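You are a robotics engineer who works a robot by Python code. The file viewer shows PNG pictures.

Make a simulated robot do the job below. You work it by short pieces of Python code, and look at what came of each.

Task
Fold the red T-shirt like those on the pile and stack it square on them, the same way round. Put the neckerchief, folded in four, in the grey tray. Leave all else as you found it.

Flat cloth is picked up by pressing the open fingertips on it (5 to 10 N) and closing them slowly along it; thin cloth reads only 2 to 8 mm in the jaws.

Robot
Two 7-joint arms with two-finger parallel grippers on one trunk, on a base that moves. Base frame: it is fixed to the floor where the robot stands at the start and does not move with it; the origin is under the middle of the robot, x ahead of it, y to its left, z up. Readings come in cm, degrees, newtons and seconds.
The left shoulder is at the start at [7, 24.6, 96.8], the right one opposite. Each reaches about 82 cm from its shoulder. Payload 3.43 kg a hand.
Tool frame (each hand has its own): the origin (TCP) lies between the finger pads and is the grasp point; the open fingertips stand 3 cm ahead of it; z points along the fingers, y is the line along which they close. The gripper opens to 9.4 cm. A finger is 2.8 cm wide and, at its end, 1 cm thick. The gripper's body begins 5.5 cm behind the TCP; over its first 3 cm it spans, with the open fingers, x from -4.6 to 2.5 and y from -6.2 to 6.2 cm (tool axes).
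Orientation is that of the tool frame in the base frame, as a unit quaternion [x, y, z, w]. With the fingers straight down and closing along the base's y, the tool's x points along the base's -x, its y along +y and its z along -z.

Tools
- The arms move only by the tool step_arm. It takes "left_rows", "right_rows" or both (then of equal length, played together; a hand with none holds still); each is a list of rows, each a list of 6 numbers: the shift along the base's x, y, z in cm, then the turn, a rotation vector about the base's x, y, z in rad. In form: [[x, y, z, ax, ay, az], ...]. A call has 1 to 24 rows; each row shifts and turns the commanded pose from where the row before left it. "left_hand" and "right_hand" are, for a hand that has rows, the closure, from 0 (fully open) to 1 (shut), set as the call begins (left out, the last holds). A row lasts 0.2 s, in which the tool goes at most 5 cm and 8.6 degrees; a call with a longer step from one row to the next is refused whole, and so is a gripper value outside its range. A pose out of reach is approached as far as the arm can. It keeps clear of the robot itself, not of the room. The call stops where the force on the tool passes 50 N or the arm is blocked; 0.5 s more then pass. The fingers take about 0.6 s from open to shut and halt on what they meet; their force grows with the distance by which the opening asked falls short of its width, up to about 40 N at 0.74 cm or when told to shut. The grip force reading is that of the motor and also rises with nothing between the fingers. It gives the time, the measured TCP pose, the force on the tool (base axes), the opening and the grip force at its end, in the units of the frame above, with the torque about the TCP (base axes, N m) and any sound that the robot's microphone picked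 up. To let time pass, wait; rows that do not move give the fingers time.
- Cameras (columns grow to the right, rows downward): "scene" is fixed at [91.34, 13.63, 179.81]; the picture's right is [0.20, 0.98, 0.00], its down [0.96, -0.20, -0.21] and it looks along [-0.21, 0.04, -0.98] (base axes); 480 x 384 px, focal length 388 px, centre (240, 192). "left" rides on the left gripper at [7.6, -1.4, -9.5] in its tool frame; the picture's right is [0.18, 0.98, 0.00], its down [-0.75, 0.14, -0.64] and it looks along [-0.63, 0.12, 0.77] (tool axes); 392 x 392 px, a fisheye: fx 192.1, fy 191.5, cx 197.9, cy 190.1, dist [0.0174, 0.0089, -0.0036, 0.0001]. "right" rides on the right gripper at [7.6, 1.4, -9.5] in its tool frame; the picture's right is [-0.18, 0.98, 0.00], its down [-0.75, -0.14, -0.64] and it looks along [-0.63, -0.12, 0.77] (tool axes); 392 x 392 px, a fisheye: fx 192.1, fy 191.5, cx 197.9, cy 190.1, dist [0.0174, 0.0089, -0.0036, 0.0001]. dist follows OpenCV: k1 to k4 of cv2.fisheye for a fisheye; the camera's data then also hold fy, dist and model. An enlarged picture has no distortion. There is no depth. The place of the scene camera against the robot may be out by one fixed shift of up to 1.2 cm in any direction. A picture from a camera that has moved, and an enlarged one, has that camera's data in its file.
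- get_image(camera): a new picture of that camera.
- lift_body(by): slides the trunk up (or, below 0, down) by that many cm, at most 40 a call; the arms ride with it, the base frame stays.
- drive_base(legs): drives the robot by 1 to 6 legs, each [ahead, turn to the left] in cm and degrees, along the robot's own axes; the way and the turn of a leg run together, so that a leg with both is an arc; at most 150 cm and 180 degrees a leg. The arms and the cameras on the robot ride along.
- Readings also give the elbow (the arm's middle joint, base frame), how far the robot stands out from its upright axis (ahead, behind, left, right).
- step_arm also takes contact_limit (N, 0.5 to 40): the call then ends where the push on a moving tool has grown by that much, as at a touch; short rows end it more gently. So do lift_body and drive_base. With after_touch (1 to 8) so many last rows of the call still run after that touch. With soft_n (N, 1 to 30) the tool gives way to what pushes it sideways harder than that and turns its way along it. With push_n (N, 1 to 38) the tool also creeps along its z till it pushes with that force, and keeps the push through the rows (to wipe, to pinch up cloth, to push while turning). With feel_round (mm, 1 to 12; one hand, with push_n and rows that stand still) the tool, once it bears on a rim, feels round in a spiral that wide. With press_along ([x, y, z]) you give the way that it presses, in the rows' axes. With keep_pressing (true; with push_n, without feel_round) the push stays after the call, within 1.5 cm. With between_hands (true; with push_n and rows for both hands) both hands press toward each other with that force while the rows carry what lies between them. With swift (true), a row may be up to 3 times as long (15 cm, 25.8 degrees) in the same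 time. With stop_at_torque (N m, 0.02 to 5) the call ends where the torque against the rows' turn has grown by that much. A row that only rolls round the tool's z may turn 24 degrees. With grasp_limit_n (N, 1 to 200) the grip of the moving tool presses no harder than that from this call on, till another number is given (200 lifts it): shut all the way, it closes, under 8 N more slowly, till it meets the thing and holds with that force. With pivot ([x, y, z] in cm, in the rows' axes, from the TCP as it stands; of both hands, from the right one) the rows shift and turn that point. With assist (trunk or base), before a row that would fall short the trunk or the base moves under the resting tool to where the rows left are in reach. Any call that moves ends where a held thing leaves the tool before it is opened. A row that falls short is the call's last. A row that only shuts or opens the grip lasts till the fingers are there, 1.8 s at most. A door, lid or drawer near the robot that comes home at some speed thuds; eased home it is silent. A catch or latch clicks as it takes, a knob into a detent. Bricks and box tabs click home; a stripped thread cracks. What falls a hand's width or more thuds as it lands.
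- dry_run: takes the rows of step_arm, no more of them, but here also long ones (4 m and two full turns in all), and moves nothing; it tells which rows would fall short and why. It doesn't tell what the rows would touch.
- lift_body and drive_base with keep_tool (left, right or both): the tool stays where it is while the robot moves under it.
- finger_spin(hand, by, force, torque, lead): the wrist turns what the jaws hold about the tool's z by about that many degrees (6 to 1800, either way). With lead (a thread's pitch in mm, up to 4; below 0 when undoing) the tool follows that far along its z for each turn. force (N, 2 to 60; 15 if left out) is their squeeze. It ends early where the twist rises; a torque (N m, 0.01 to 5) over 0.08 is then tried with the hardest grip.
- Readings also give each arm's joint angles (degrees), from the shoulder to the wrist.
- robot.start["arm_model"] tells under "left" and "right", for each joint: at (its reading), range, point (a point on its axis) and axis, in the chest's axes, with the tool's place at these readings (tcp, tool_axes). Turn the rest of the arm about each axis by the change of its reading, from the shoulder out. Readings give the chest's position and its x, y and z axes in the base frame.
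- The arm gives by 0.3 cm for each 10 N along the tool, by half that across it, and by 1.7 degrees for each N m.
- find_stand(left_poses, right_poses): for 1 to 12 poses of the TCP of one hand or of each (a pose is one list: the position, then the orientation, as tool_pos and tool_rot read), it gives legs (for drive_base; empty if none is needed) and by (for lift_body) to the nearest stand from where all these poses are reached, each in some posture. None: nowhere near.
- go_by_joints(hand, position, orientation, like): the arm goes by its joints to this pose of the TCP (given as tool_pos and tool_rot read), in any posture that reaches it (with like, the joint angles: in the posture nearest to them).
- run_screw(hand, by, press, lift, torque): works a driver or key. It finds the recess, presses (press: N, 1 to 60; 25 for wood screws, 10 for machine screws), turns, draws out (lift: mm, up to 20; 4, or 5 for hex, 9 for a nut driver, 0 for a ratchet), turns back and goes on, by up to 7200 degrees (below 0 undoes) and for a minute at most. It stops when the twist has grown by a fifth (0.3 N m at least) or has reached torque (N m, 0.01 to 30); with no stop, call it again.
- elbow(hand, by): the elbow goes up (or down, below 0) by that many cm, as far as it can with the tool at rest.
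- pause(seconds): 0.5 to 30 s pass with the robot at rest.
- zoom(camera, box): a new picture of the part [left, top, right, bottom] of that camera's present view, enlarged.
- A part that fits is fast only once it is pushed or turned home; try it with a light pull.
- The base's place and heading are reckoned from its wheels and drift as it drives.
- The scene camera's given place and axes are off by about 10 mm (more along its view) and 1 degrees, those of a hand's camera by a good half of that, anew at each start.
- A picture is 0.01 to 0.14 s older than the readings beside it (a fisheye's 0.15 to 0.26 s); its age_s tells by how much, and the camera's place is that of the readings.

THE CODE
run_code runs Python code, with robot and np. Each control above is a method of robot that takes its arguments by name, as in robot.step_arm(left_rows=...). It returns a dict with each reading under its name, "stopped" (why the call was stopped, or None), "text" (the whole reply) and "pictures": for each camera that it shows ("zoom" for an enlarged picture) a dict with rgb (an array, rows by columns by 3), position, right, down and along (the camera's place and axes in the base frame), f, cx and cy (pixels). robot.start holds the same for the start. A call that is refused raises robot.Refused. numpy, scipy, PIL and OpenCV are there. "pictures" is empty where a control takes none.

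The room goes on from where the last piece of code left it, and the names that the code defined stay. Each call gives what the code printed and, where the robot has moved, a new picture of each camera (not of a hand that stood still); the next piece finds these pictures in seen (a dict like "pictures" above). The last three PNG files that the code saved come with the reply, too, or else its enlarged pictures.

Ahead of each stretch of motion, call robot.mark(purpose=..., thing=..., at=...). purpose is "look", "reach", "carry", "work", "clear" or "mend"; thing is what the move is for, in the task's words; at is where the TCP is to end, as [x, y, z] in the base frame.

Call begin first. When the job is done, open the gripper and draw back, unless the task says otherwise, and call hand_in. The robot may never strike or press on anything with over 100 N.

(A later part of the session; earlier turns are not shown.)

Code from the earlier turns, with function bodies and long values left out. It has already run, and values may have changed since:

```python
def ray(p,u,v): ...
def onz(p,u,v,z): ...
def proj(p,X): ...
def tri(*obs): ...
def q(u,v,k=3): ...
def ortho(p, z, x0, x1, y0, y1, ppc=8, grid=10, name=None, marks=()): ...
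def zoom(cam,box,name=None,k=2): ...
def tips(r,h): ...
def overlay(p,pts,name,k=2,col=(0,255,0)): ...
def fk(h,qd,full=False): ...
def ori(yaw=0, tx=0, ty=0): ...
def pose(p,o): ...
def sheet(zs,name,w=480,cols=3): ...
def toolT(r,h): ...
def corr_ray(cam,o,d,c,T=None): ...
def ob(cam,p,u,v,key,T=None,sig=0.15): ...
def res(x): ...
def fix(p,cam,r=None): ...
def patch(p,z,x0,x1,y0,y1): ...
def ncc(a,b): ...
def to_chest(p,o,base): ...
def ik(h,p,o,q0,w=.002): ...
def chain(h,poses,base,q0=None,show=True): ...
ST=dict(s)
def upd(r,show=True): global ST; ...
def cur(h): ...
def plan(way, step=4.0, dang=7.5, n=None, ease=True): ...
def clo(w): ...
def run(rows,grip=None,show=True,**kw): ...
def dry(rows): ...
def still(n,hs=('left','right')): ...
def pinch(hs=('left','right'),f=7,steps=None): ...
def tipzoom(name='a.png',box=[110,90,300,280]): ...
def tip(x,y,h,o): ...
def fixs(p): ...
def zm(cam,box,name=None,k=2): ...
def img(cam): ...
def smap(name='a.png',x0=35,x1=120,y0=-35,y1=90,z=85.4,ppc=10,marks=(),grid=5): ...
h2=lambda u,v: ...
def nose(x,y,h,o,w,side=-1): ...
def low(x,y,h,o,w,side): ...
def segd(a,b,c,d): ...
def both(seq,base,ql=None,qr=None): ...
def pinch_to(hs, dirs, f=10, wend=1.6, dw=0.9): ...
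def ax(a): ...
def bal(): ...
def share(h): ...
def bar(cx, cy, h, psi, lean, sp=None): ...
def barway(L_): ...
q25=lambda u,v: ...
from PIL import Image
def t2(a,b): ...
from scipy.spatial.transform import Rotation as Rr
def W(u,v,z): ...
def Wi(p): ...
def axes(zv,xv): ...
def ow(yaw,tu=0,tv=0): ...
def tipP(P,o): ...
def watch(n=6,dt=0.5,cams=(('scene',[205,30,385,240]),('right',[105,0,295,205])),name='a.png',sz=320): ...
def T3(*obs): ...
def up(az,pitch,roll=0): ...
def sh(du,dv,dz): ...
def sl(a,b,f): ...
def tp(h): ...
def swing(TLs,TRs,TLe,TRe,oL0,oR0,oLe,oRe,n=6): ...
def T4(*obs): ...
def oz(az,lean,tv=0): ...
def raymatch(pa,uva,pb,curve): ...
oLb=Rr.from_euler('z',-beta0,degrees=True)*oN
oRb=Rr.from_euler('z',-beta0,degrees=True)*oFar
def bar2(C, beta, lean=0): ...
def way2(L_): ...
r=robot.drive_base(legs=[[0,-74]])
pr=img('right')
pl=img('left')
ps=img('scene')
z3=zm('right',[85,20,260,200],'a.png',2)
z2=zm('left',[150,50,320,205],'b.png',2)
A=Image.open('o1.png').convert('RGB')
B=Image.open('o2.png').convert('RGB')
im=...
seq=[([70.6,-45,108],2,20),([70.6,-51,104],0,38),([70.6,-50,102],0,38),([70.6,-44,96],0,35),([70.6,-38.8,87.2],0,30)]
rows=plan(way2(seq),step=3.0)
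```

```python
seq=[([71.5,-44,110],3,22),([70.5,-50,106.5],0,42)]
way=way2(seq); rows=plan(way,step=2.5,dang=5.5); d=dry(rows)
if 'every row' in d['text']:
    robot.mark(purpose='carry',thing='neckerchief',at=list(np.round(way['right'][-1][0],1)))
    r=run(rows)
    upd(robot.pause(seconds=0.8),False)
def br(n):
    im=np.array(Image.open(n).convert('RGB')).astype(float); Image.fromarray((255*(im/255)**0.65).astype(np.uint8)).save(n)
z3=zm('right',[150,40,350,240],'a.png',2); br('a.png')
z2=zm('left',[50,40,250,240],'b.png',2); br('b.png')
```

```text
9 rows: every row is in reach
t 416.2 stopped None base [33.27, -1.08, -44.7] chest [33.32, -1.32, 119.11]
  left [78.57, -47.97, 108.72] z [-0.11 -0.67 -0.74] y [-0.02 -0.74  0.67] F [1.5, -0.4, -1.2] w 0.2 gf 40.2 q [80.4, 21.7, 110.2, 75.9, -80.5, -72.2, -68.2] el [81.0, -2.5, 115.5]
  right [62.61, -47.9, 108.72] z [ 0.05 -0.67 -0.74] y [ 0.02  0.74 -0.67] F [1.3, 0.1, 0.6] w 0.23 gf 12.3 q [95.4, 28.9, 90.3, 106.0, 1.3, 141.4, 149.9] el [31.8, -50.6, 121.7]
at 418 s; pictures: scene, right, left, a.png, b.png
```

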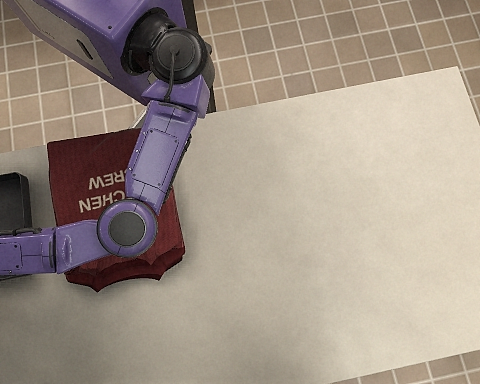

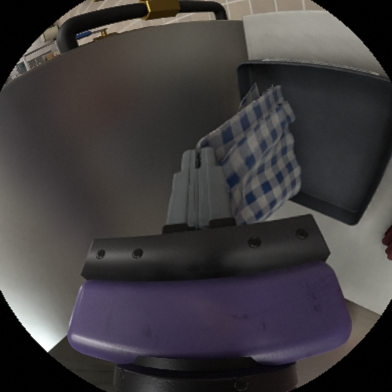

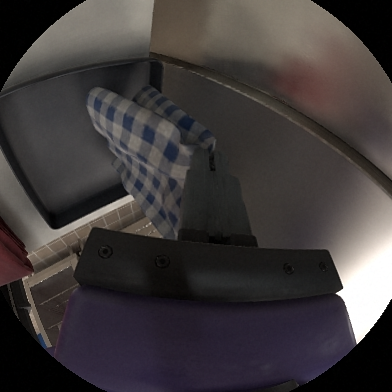

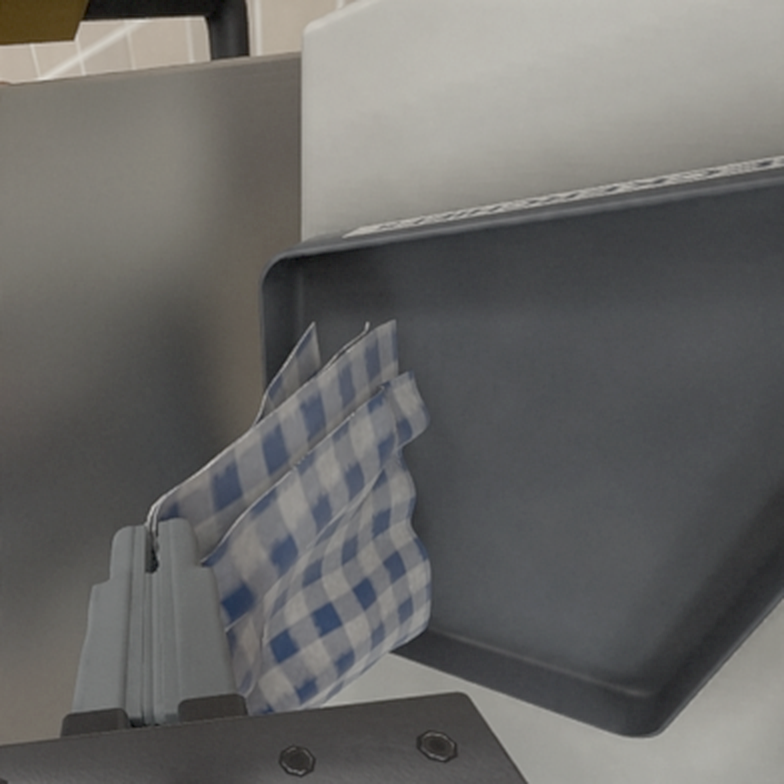

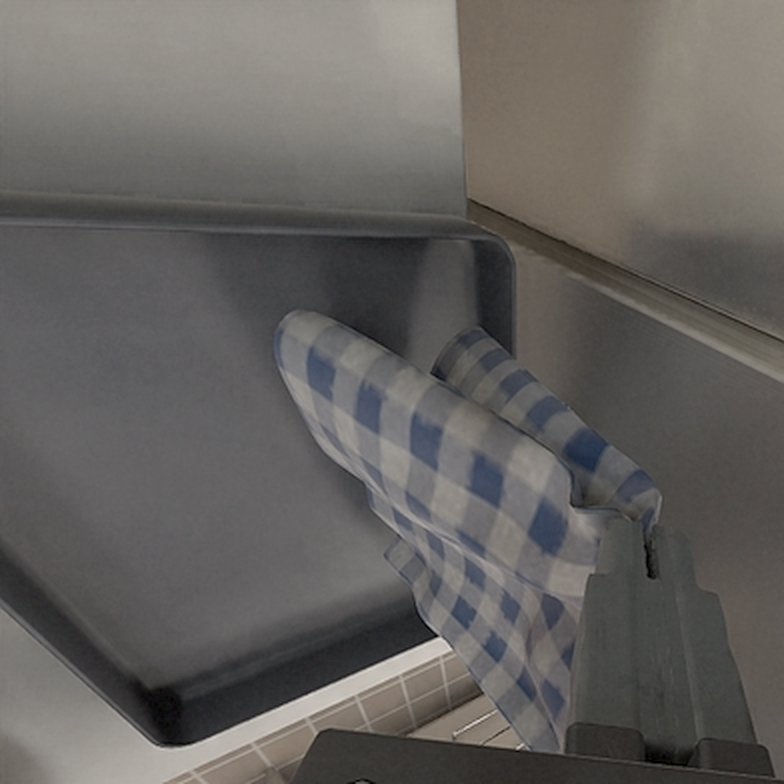

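```python
print('tips',np.round(tp('left'),1),np.round(tp('right'),1))
for z in (89.3,90): 
    print('tubes',[np.round(onz(z2,*h2(*uv),z),1) for uv in [(292,315),(476,328)]])
    print('corners',[np.round(onz(z3,*h2(*uv),z),1) for uv in [(314,322),(368,323),(395,320),(413,375)]])
print(T4((z2,(280,365)),(z3,(428,620))), T4((z2,(385,557)),(z3,(428,420))))
print('rim R',[np.round(onz(z3,*h2(*uv),89),1) for uv in [(263,290),(266,380),(500,222),(700,193),(645,738),(750,640),(450,672)]])
print('rim L',[np.round(onz(z2,*h2(*uv),89),1) for uv in [(513,270),(515,350),(300,230),(50,225),(170,747),(50,645),(350,680)]])
```

```text
tips [ 78.3 -50.  106.5] [ 62.8 -49.9 106.5]
tubes [array([ 79.9, -46.6,  89.3]), array([ 79.1, -54.6,  89.3])]
corners [array([ 60.7, -53.8,  89.3]), array([ 60.8, -51.1,  89.3]), array([ 60.8, -49.9,  89.3]), array([ 63.1, -48.7,  89.3])]
tubes [array([ 80.1, -46.4,  90. ]), array([ 79.3, -54.2,  90. ])]
corners [array([ 60.5, -53.4,  90. ]), array([ 60.6, -50.8,  90. ]), array([ 60.6, -49.6,  90. ]), array([ 62.8, -48.5,  90. ])]
(array([ 78. , -45.7,  88.9]), [0.08, 0.08]) (array([ 65.8, -48.3,  87.6]), [0.14, 0.14])
rim R [array([ 59.2, -56.9,  89. ]), array([ 63.6, -56.9,  89. ]), array([ 57.8, -46.6,  89. ]), array([ 57.7, -41.3,  89. ]), array([ 81.4, -33.8,  89. ]), array([ 73.5, -33.4,  89. ]), array([ 81.7, -43.5,  89. ])]
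rim L [array([ 81.4, -56.9,  89. ]), array([ 77.8, -57. ,  89. ]), array([ 82.5, -47.7,  89. ]), array([ 82.3, -40.9,  89. ]), array([ 58.4, -34.3,  89. ]), array([ 67.7, -33.8,  89. ]), array([ 57.6, -44. ,  89. ])]
at 418 s; pictures: none, as the robot has not moved
```

```python
seq=[([70.5,-51.5,109.0],-2,42),([70.5,-55.9,109.0],-6,42),([70.5,-56.1,106.5],-6,42),([70.5,-56.1,104.0],-6,42)]
way=way2(seq); rows=plan(way,step=1.5,dang=5.5)
rest=[([70.5,-50,102],-4,42),([70.5,-42,94],-1,40),([70.5,-37.3,89.5],0,33),([70.5,-38.3,87.3],0,28)]
d=dry(plan(way2(seq+rest),step=3))
if 'every row' in d['text']:
    robot.mark(purpose='carry',thing='neckerchief',at=list(np.round(way['right'][-1][0],1)))
    r=run(rows)
z3=zm('right',[150,40,350,240],'a.png',2); br('a.png')
z2=zm('left',[50,40,250,240],'b.png',2); br('b.png')
```

```text
15 rows: every row is in reach
t 421.0 stopped None base [33.27, -1.08, -44.7] chest [33.32, -1.35, 119.21]
  left [78.77, -54.95, 106.23] z [-0.17 -0.65 -0.74] y [-0.09 -0.74  0.67] F [0.8, 0.1, -0.3] w 0.2 gf 40.2 q [81.9, 3.3, 111.7, 45.0, -74.7, -70.1, -89.8] el [75.4, -9.9, 116.19]
  right [62.83, -53.33, 106.15] z [-0.02 -0.67 -0.74] y [ 0.09  0.74 -0.67] F [1.5, 0.3, 1.0] w 0.23 gf 13.1 q [90.8, 30.4, 90.8, 98.2, 0.1, 136.2, 151.1] el [31.2, -51.0, 119.6]
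at 422 s; pictures: scene, right, left, a.png, b.png
```

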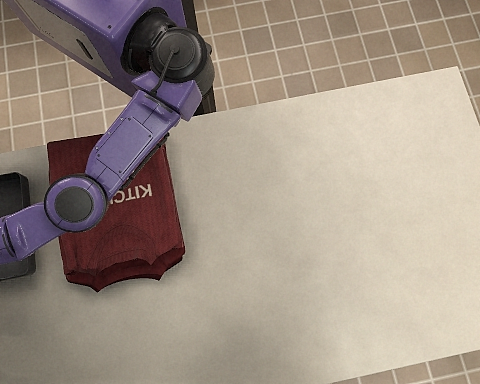

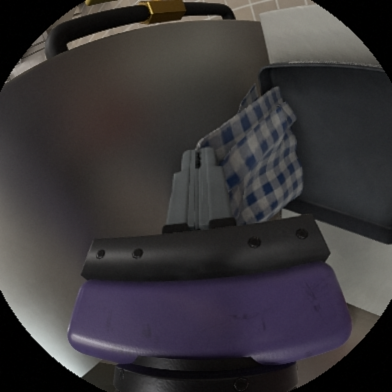

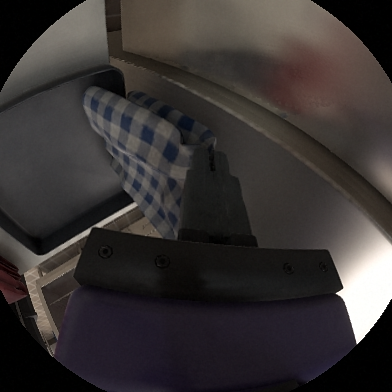

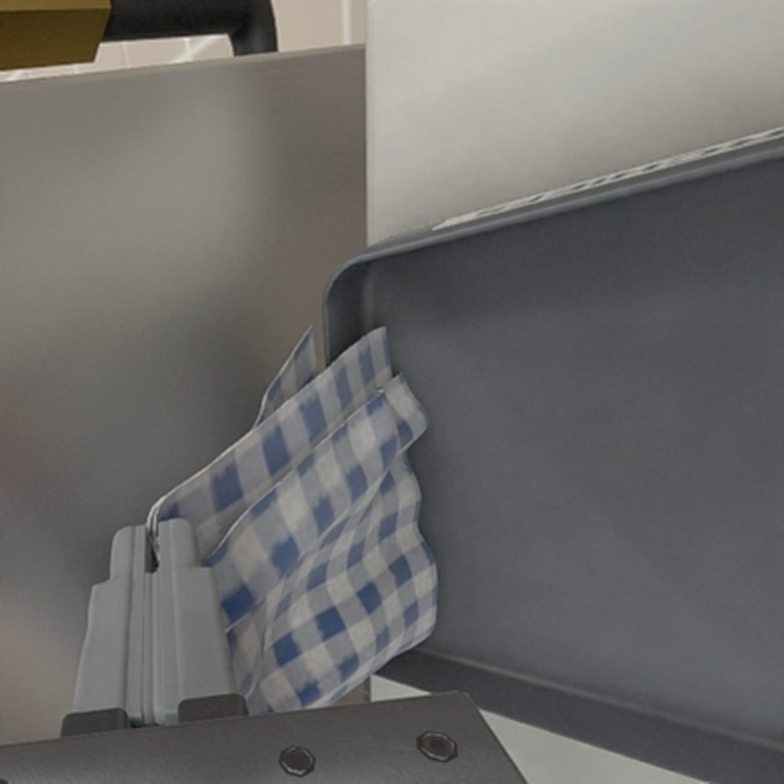

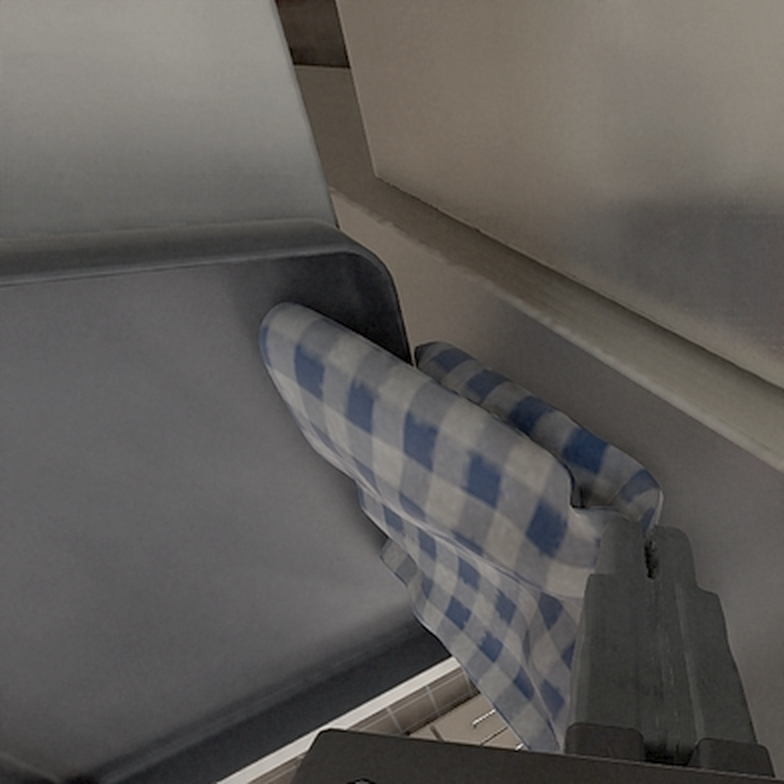

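```python
seq=[([70.5,-55.3,102.9],-6,42),([70.5,-50.5,101.8],-4,42),([70.5,-45.8,98.4],-2,42),([70.5,-42.0,94.4],-1,40),([70.5,-39.0,90.4],0,36)]
way=way2(seq); rows=plan(way,step=1.8,dang=5.5); d=dry(rows)
if 'every row' in d['text']:
    robot.mark(purpose='carry',thing='neckerchief',at=list(np.round(way['right'][-1][0],1)))
    r=run(rows)
z3=zm('right',[40,20,330,240],'a.png',2); br('a.png')
z2=zm('left',[70,20,360,250],'b.png',2); br('b.png')
```

```text
15 rows: every row is in reach
t 425.5 stopped None base [33.27, -1.08, -44.7] chest [33.32, -1.34, 119.12]
  left [78.54, -37.29, 92.79] z [-0.11 -0.58 -0.81] y [-0.02 -0.81  0.58] F [1.1, -0.9, -0.6] w 0.2 gf 39.6 q [64.3, 39.5, 104.7, 95.6, -90.8, -63.1, -68.4] el [82.7, 7.2, 109.3]
  right [62.52, -37.23, 92.89] z [ 0.06 -0.59 -0.81] y [ 0.02  0.81 -0.59] F [1.2, -0.4, 1.0] w 0.23 gf 13.0 q [75.2, 18.5, 85.6, 107.1, -7.6, 138.5, 168.5] el [35.9, -47.6, 111.6]
at 425 s; pictures: scene, right, left, a.png, b.png
```

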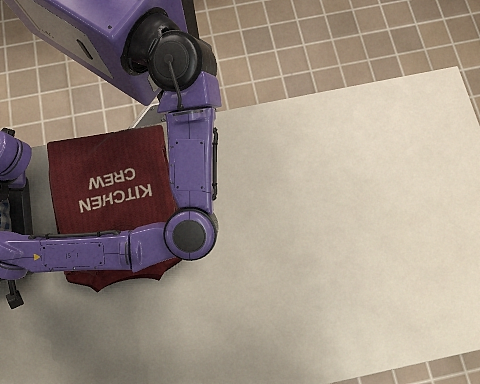

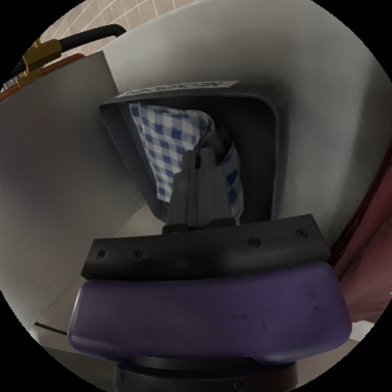

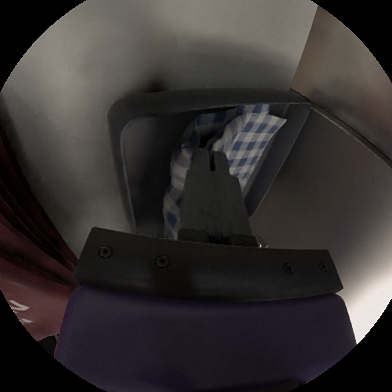

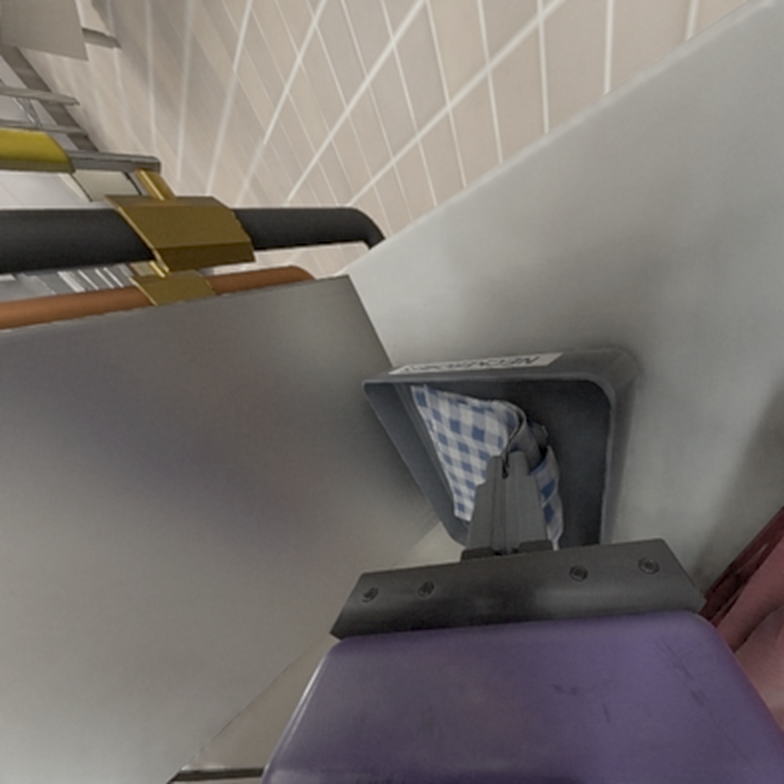

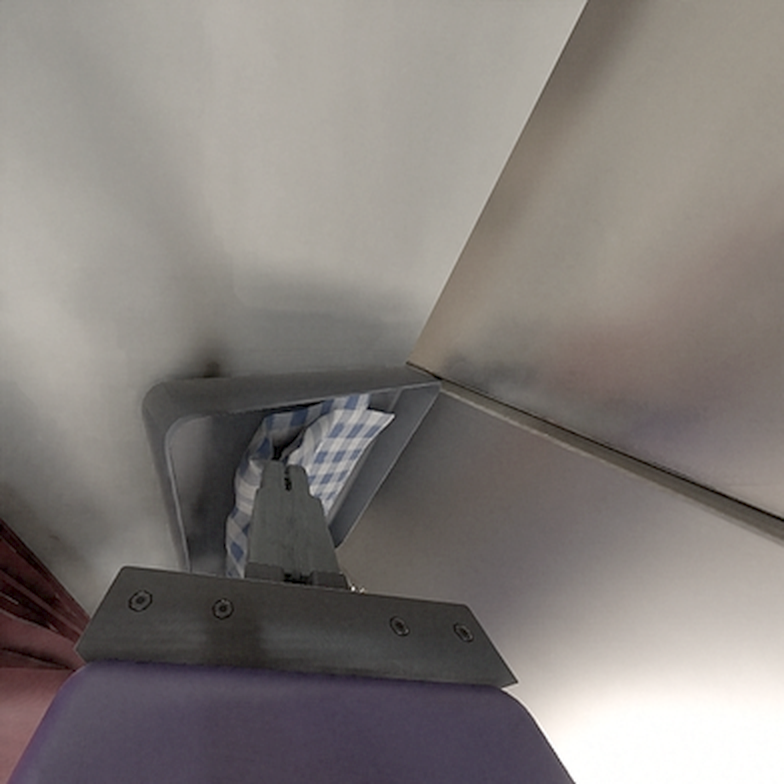

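```python
z3=zm('right',[110,80,270,230],'a.png',2); br('a.png')
z2=zm('left',[145,85,305,240],'b.png',2); br('b.png')
pr=img('right'); pl=img('left')
ortho(pr,86,54,86,-60,-30,ppc=22,grid=5,name='o1.png'); ortho(pl,86,54,86,-60,-30,ppc=22,grid=5,name='o2.png')
im=np.hstack([np.array(Image.open(n).convert('RGB')) for n in ('o1.png','o2.png')]).astype(float)
Image.fromarray((255*(im/255)**0.6).astype(np.uint8)).save('c.png')
```

```text
at 425 s; pictures: o1.png, o2.png, c.png
```

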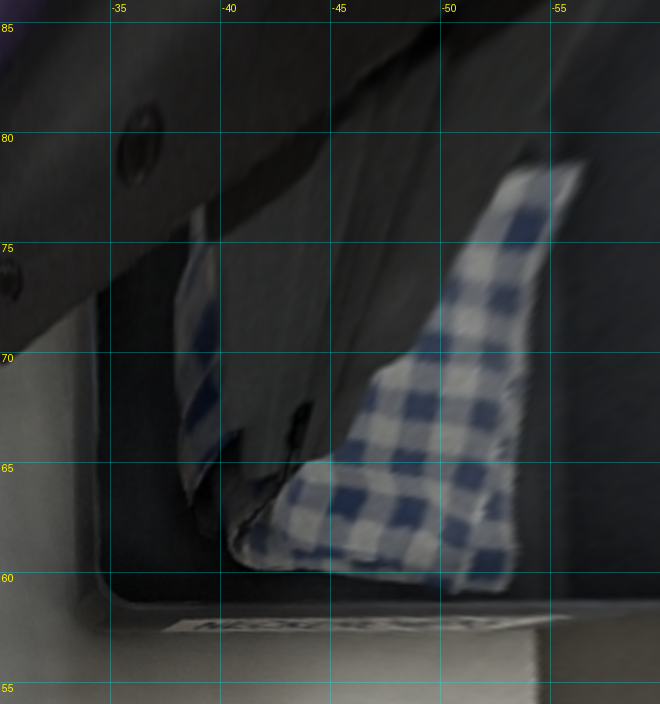

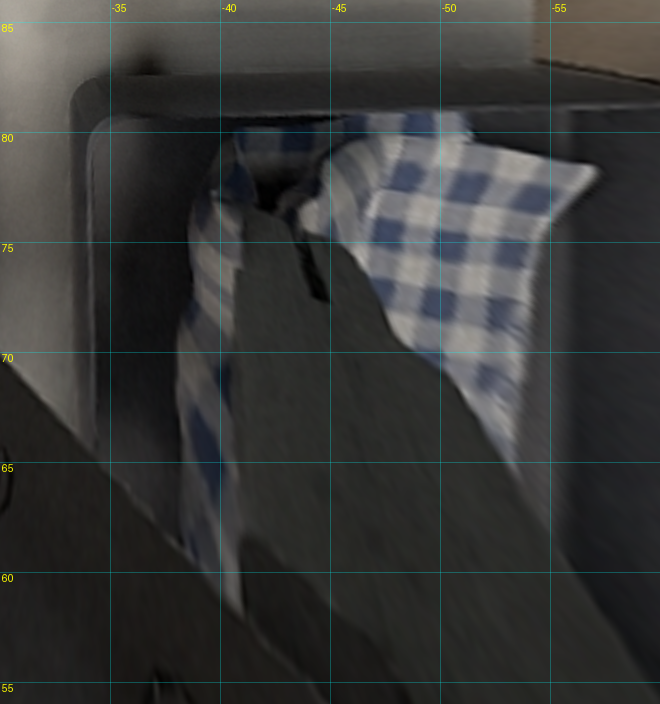

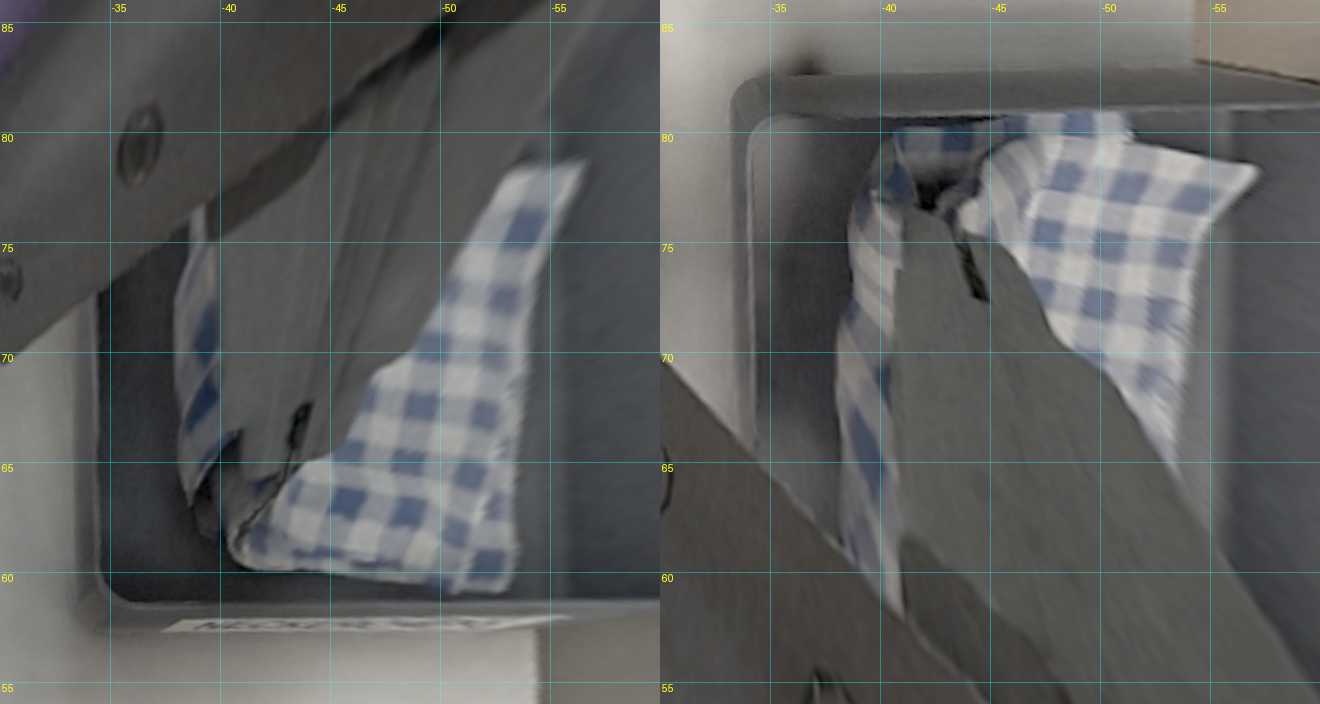

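```python
z3=zm('right',[115,90,265,230],'a.png',2); br('a.png')
z2=zm('left',[150,90,300,240],'b.png',2); br('b.png')
print(T4((z2,(700,200)),(z3,(300,620))))
```

```text
(array([ 79. , -54.4,  86.9]), [1.12, 1.12])
at 425 s; pictures: a.png, b.png
```

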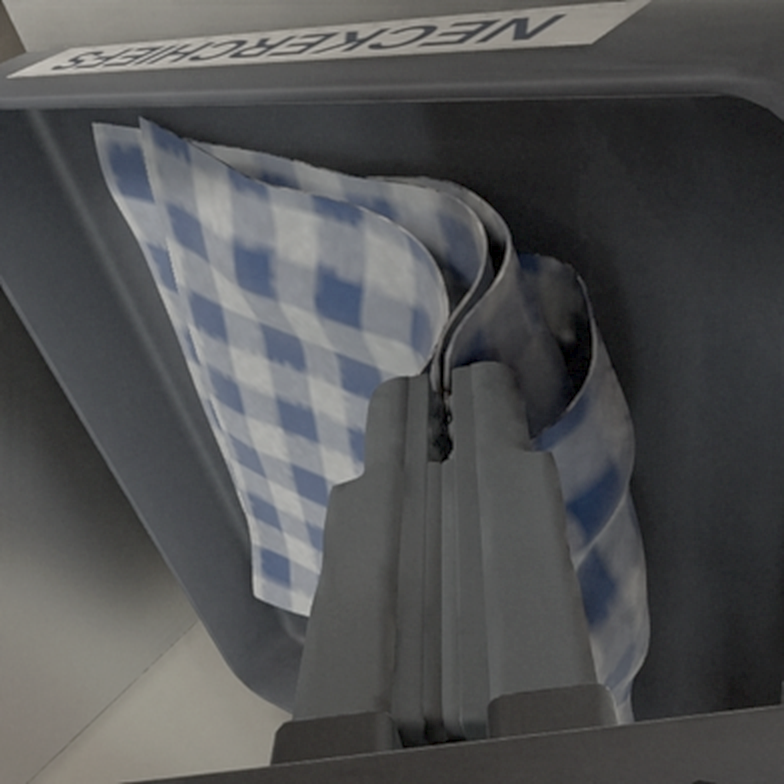

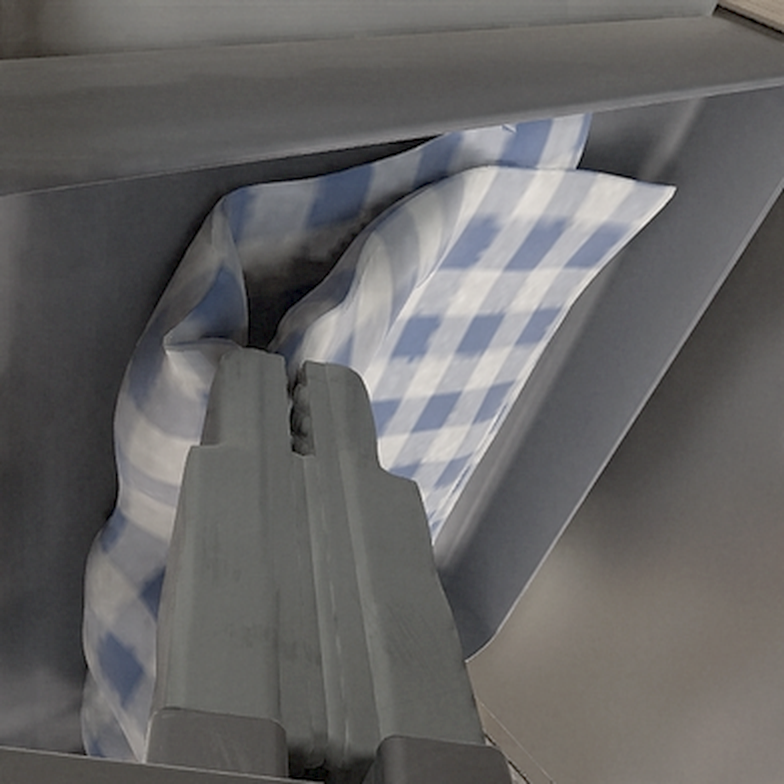

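```python
seq=[([70.5,-37.0,89.7],0,27),([70.5,-36.8,87.9],0,17)]
up_=[([70.5,-36.6,91.5],0,17),([70.5,-38,97],0,12)]
way=way2(seq); rows=plan(way,step=1.2,dang=4); d=dry(plan(way2(seq+up_),step=2,dang=5))
if 'every row' in d['text']:
    robot.mark(purpose='carry',thing='neckerchief',at=list(np.round(way['right'][-1][0],1)))
    r=run(rows,contact_limit=5)
    z3=zm('right',[115,90,265,230],'a.png',2); br('a.png')
    z2=zm('left',[150,90,300,240],'b.png',2); br('b.png')
```

```text
10 rows: every row is in reach
t 427.5 stopped None base [33.27, -1.08, -44.7] chest [33.34, -1.33, 119.15]
  left [78.6, -35.88, 90.7] z [-0.1  -0.29 -0.95] y [-0.02 -0.96  0.29] F [0.2, 0.1, -0.3] w 0.2 gf 40.0 q [70.2, 32.3, 99.8, 86.7, -78.9, -83.6, -60.5] el [82.3, 3.1, 110.8]
  right [62.64, -35.99, 90.75] z [ 0.05 -0.3  -0.95] y [ 0.02  0.95 -0.3 ] F [0.6, -0.2, 0.8] w 0.23 gf 12.8 q [60.4, 22.1, 102.3, 105.8, -0.8, 131.5, 163.9] el [32.6, -46.9, 105.9]
at 428 s; pictures: scene, right, left, a.png, b.png
```

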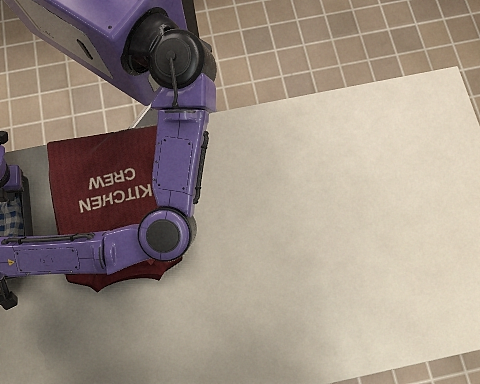

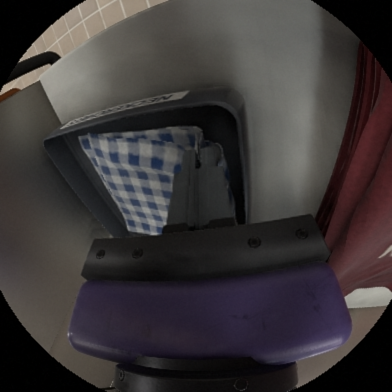

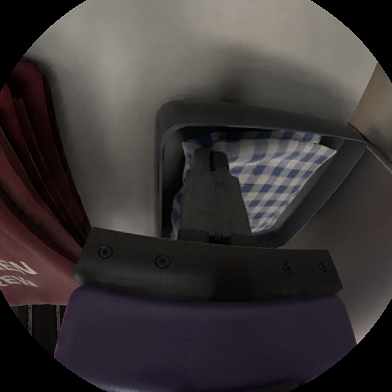

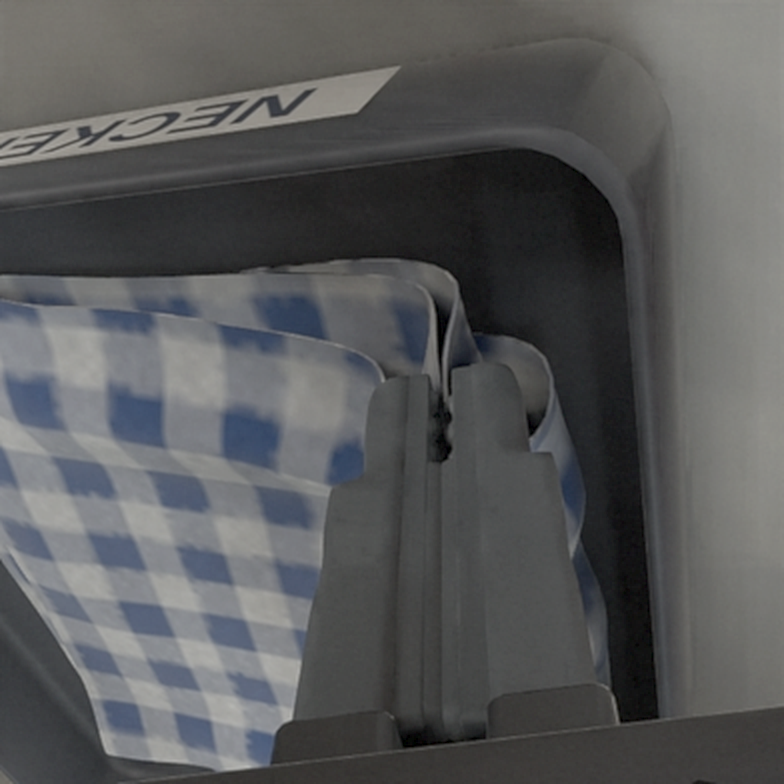

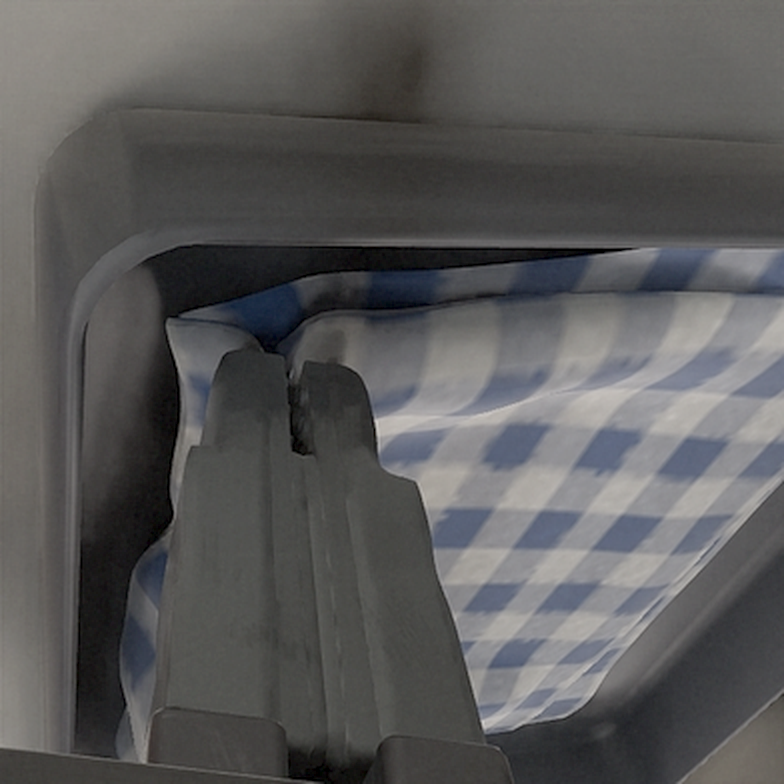

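```python
up_=[([70.5,-36.6,91.5],0,17),([70.5,-40,99],0,12)]
way=way2(up_)
robot.mark(purpose='clear',thing='neckerchief',at=list(np.round(way['right'][-1][0],1)))
r=run(still(2),grip={'left':1.6,'right':1.6},show=False)
r=run(plan(way,step=2.2,dang=5))
upd(robot.pause(seconds=1.0),False)
z3=zm('right',[90,50,300,235],'a.png',2); br('a.png')
z2=zm('left',[110,50,320,240],'b.png',2); br('b.png')
z1=zm('scene',[0,150,110,300],'c.png',2); br('c.png')
```

```text
t 430.0 stopped None base [33.27, -1.08, -44.7] chest [33.31, -1.37, 119.32]
  left [78.53, -39.38, 101.9] z [-0.1  -0.21 -0.97] y [-0.02 -0.98  0.21] F [0.0, 0.2, -0.7] w 1.6 gf 0.0 q [83.9, 23.3, 100.6, 76.0, -61.4, -101.2, -53.6] el [81.4, -2.0, 116.9]
  right [62.6, -39.39, 101.96] z [ 0.05 -0.21 -0.98] y [ 0.02  0.98 -0.21] F [0.4, -0.4, 0.5] w 1.64 gf 0.1 q [72.2, 26.1, 110.4, 106.3, 10.7, 140.4, 153.5] el [32.3, -49.5, 112.0]
at 431 s; pictures: scene, right, left, a.png, b.png, c.png
```

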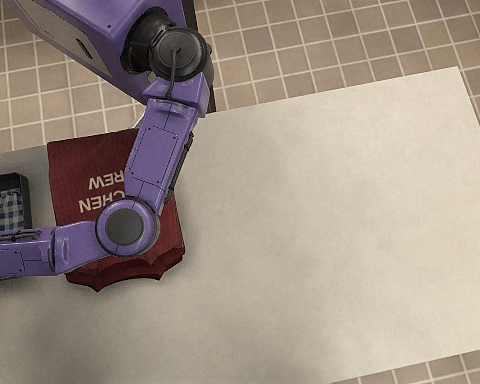

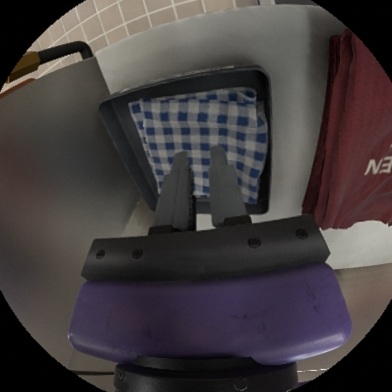

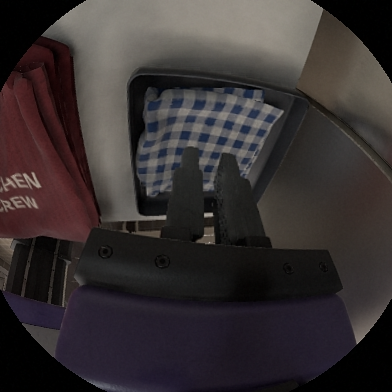

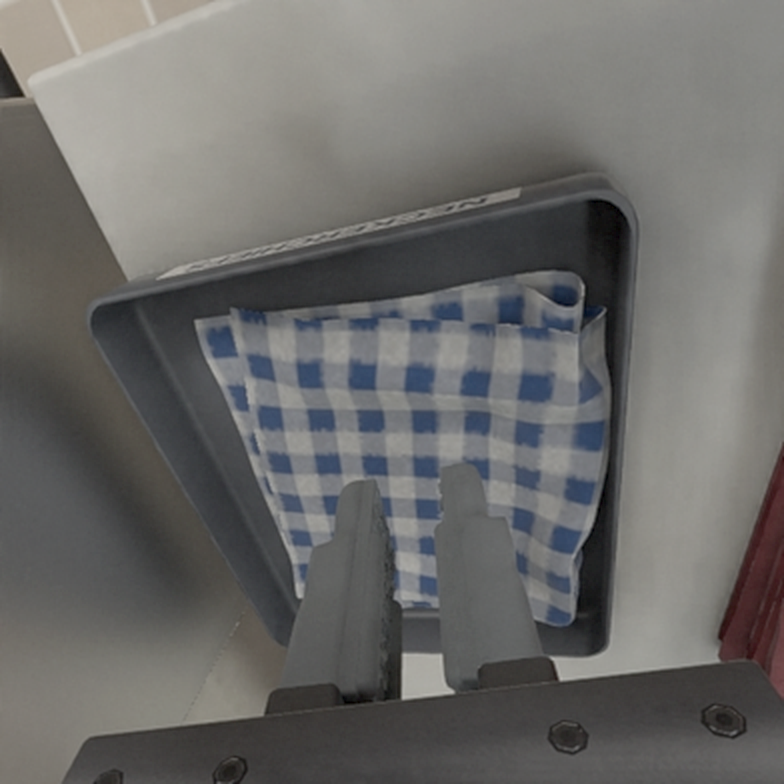

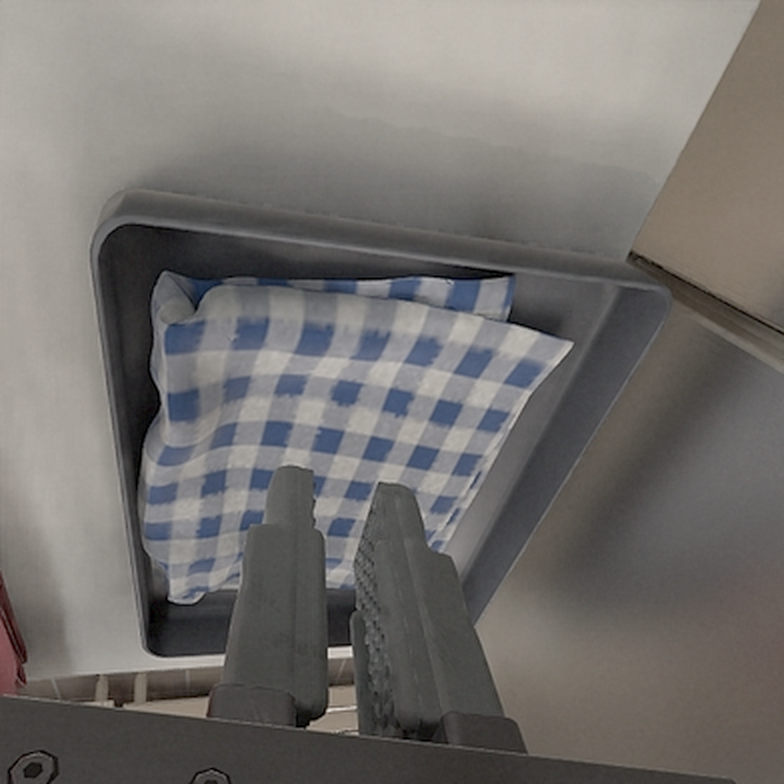

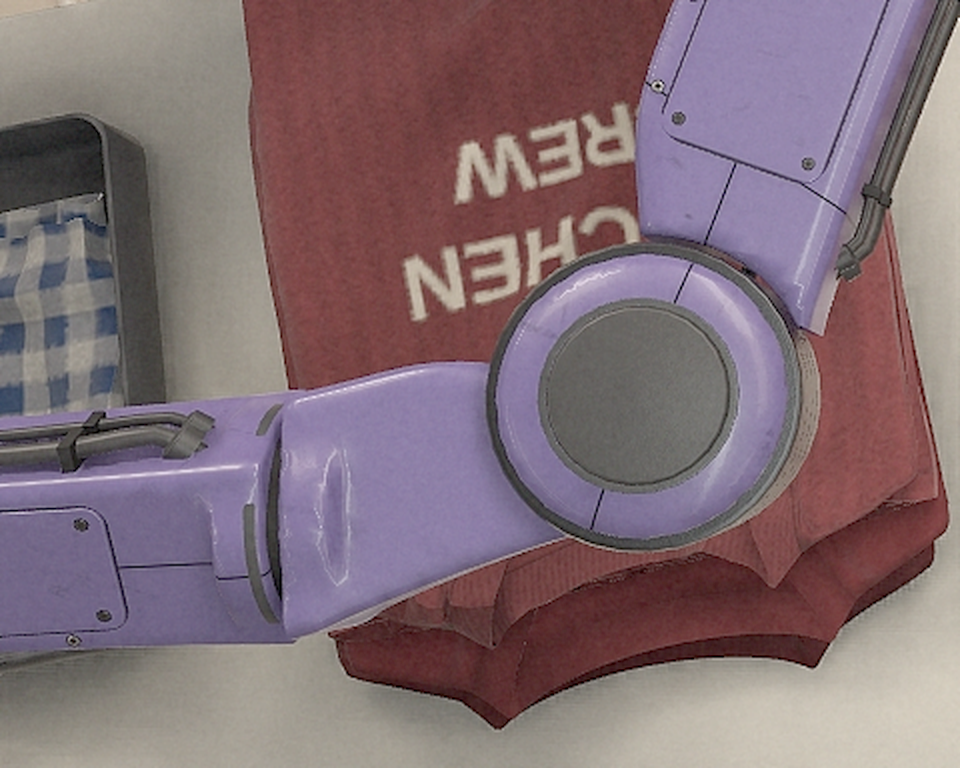

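```python
print('top tube end',T4((z3,(298,597)),(z2,(573,343))))
print('closed corner',T4((z3,(565,627)),(z2,(168,322))))
print('open fold end',T4((z3,(580,332)),(z2,(172,600))))
pr=img('right'); pl=img('left')
ortho(pr,86.8,54,86,-60,-30,ppc=22,grid=5,name='o1.png'); ortho(pl,86.8,54,86,-60,-30,ppc=22,grid=5,name='o2.png')
im=np.hstack([np.array(Image.open(n).convert('RGB')) for n in ('o1.png','o2.png')]).astype(float)
z4=zm('right',[215,70,285,130],'a.png',2); br('a.png')
z5=zm('right',[115,80,185,150],'b.png',2); br('b.png')
Image.fromarray((255*(im/255)**0.6).astype(np.uint8)).save('c.png')
```

```text
top tube end (array([ 79.2, -55. ,  86.1]), [0.18, 0.18])
closed corner (array([ 79.1, -35.7,  88.6]), [0.06, 0.06])
open fold end (array([ 62.3, -35.3,  87.6]), [0.12, 0.12])
at 431 s; pictures: a.png, b.png, c.png
```

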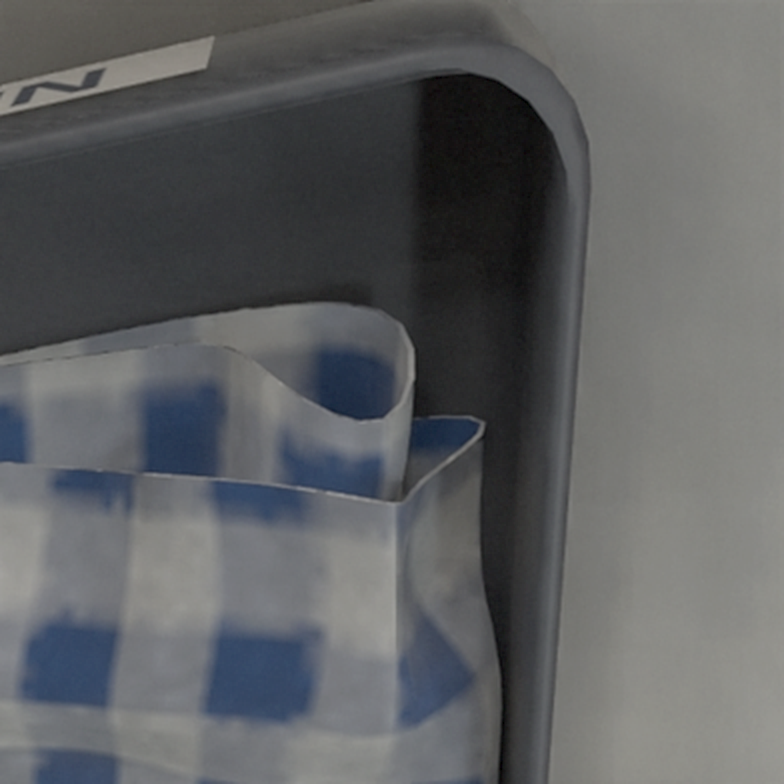

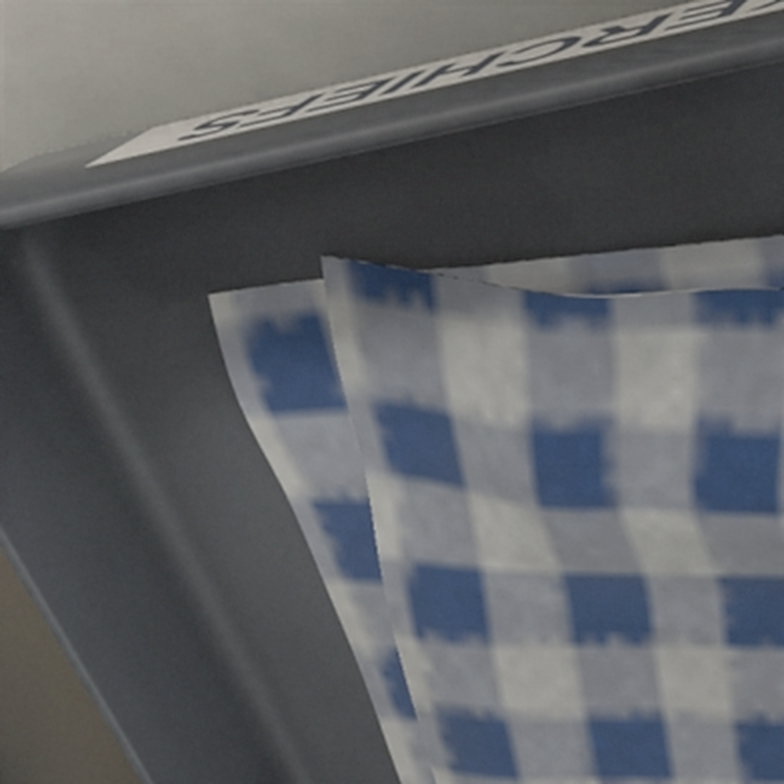

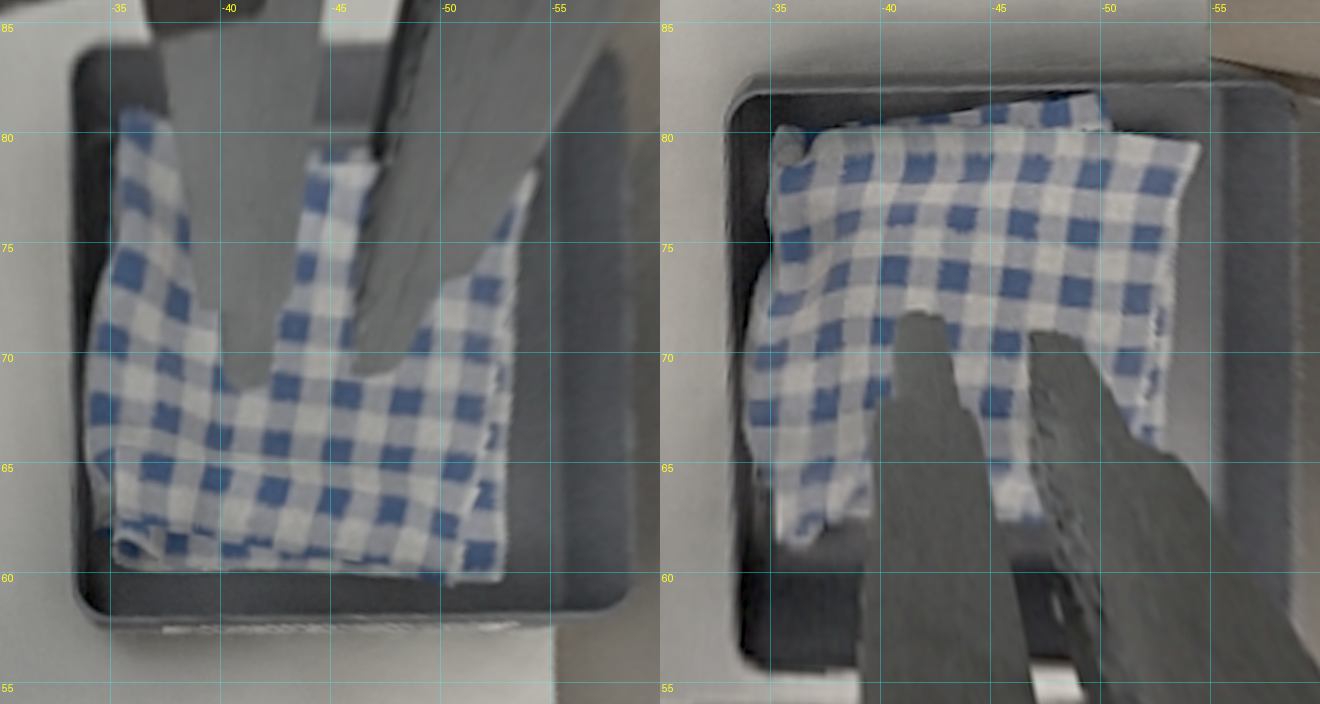

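```python
for a,b in [((560,615),(186,338)),((562,580),(184,405)),((570,540),(163,457)),((580,487),(160,495)),((588,435),(155,530)),((537,385),(185,585)),((532,437),(205,532)),((527,478),(215,485)),((525,520),(222,438)),((480,422),(250,530)),((427,422),(296,524)),((372,420),(338,530))]:
    print(T4((z3,a),(z2,b)))
print('rim',T4((z3,(600,652)),(z2,(105,228))),T4((z3,(630,210)),(z2,(150,652))))
```

```text
(array([ 78.5, -36.2,  88.3]), [0.13, 0.13])
(array([ 75.6, -36.1,  88.2]), [0.15, 0.15])
(array([ 72.8, -35.4,  88. ]), [0.13, 0.13])
(array([ 70. , -35. ,  87.2]), [0.01, 0.01])
(array([ 67.4, -34.7,  86.9]), [0.03, 0.03])
(array([ 64.1, -36.6,  88.1]), [0.36, 0.36])
(array([ 67.2, -37.3,  86.9]), [0.03, 0.03])
(array([ 70. , -37.8,  86.2]), [0.09, 0.09])
(array([ 72.8, -38. ,  86.1]), [0.09, 0.09])
(array([ 66.6, -40. ,  86. ]), [0.1, 0.1])
(array([ 66.7, -42.9,  85.4]), [0.13, 0.13])
(array([ 66.2, -45.8,  85.4]), [0.05, 0.05])
rim (array([ 81.8, -33.7,  88.4]), [0.04, 0.04]) (array([ 58.3, -33.8,  88.6]), [0.12, 0.12])
at 431 s; pictures: none, as the robot has not moved
```

```python
oLp=Rr.from_euler('x',-3,degrees=True)*oLb; oRp=Rr.from_euler('x',-3,degrees=True)*oRb
wl=[tipP([76.9,-39.0,91],oLp),tipP([76.9,-38.6,88.4],oLp)]; wr=[tipP([63.3,-39.0,91],oRp),tipP([63.3,-38.6,88.2],oRp)]
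wl2=[tipP([76.9,-36.9,87.3],oLp),tipP([76.9,-36.6,85.9],oLp)]; wr2=[tipP([63.3,-36.9,87.2],oRp),tipP([63.3,-36.6,85.9],oRp)]
d=dry(plan({'left':wl+wl2,'right':wr+wr2},step=2.5))
if 'every row' in d['text']:
    robot.mark(purpose='work',thing='neckerchief',at=list(np.round(wr2[-1][0],1)))
    r=run(plan({'left':wl,'right':wr},step=3),grip={'left':0.4,'right':0.4},show=False)
    r=run(plan({'left':wl2,'right':wr2},step=0.6),contact_limit=4)
    z3=zm('right',[115,90,265,230],'a.png',2); br('a.png')
    z2=zm('left',[150,90,300,240],'b.png',2); br('b.png')
```

```text
7 rows: every row is in reach
t 434.8 stopped None base [33.27, -1.08, -44.7] chest [33.31, -1.33, 119.24]
  left [77.14, -36.49, 88.9] z [-0.1  -0.05 -0.99] y [-0.02 -1.    0.05] F [-0.3, 0.4, 0.7] w 0.35 gf 0.1 q [75.0, 21.6, 92.9, 73.7, -68.2, -95.9, -55.6] el [80.4, -2.3, 112.1]
  right [63.08, -36.4, 88.9] z [ 0.05 -0.05 -1.  ] y [ 0.02  1.   -0.05] F [0.7, -0.9, 1.3] w 0.39 gf 0.0 q [51.2, 23.1, 113.6, 101.4, 8.7, 124.1, 159.5] el [30.5, -45.8, 102.8]
at 435 s; pictures: scene, right, left, a.png, b.png
```

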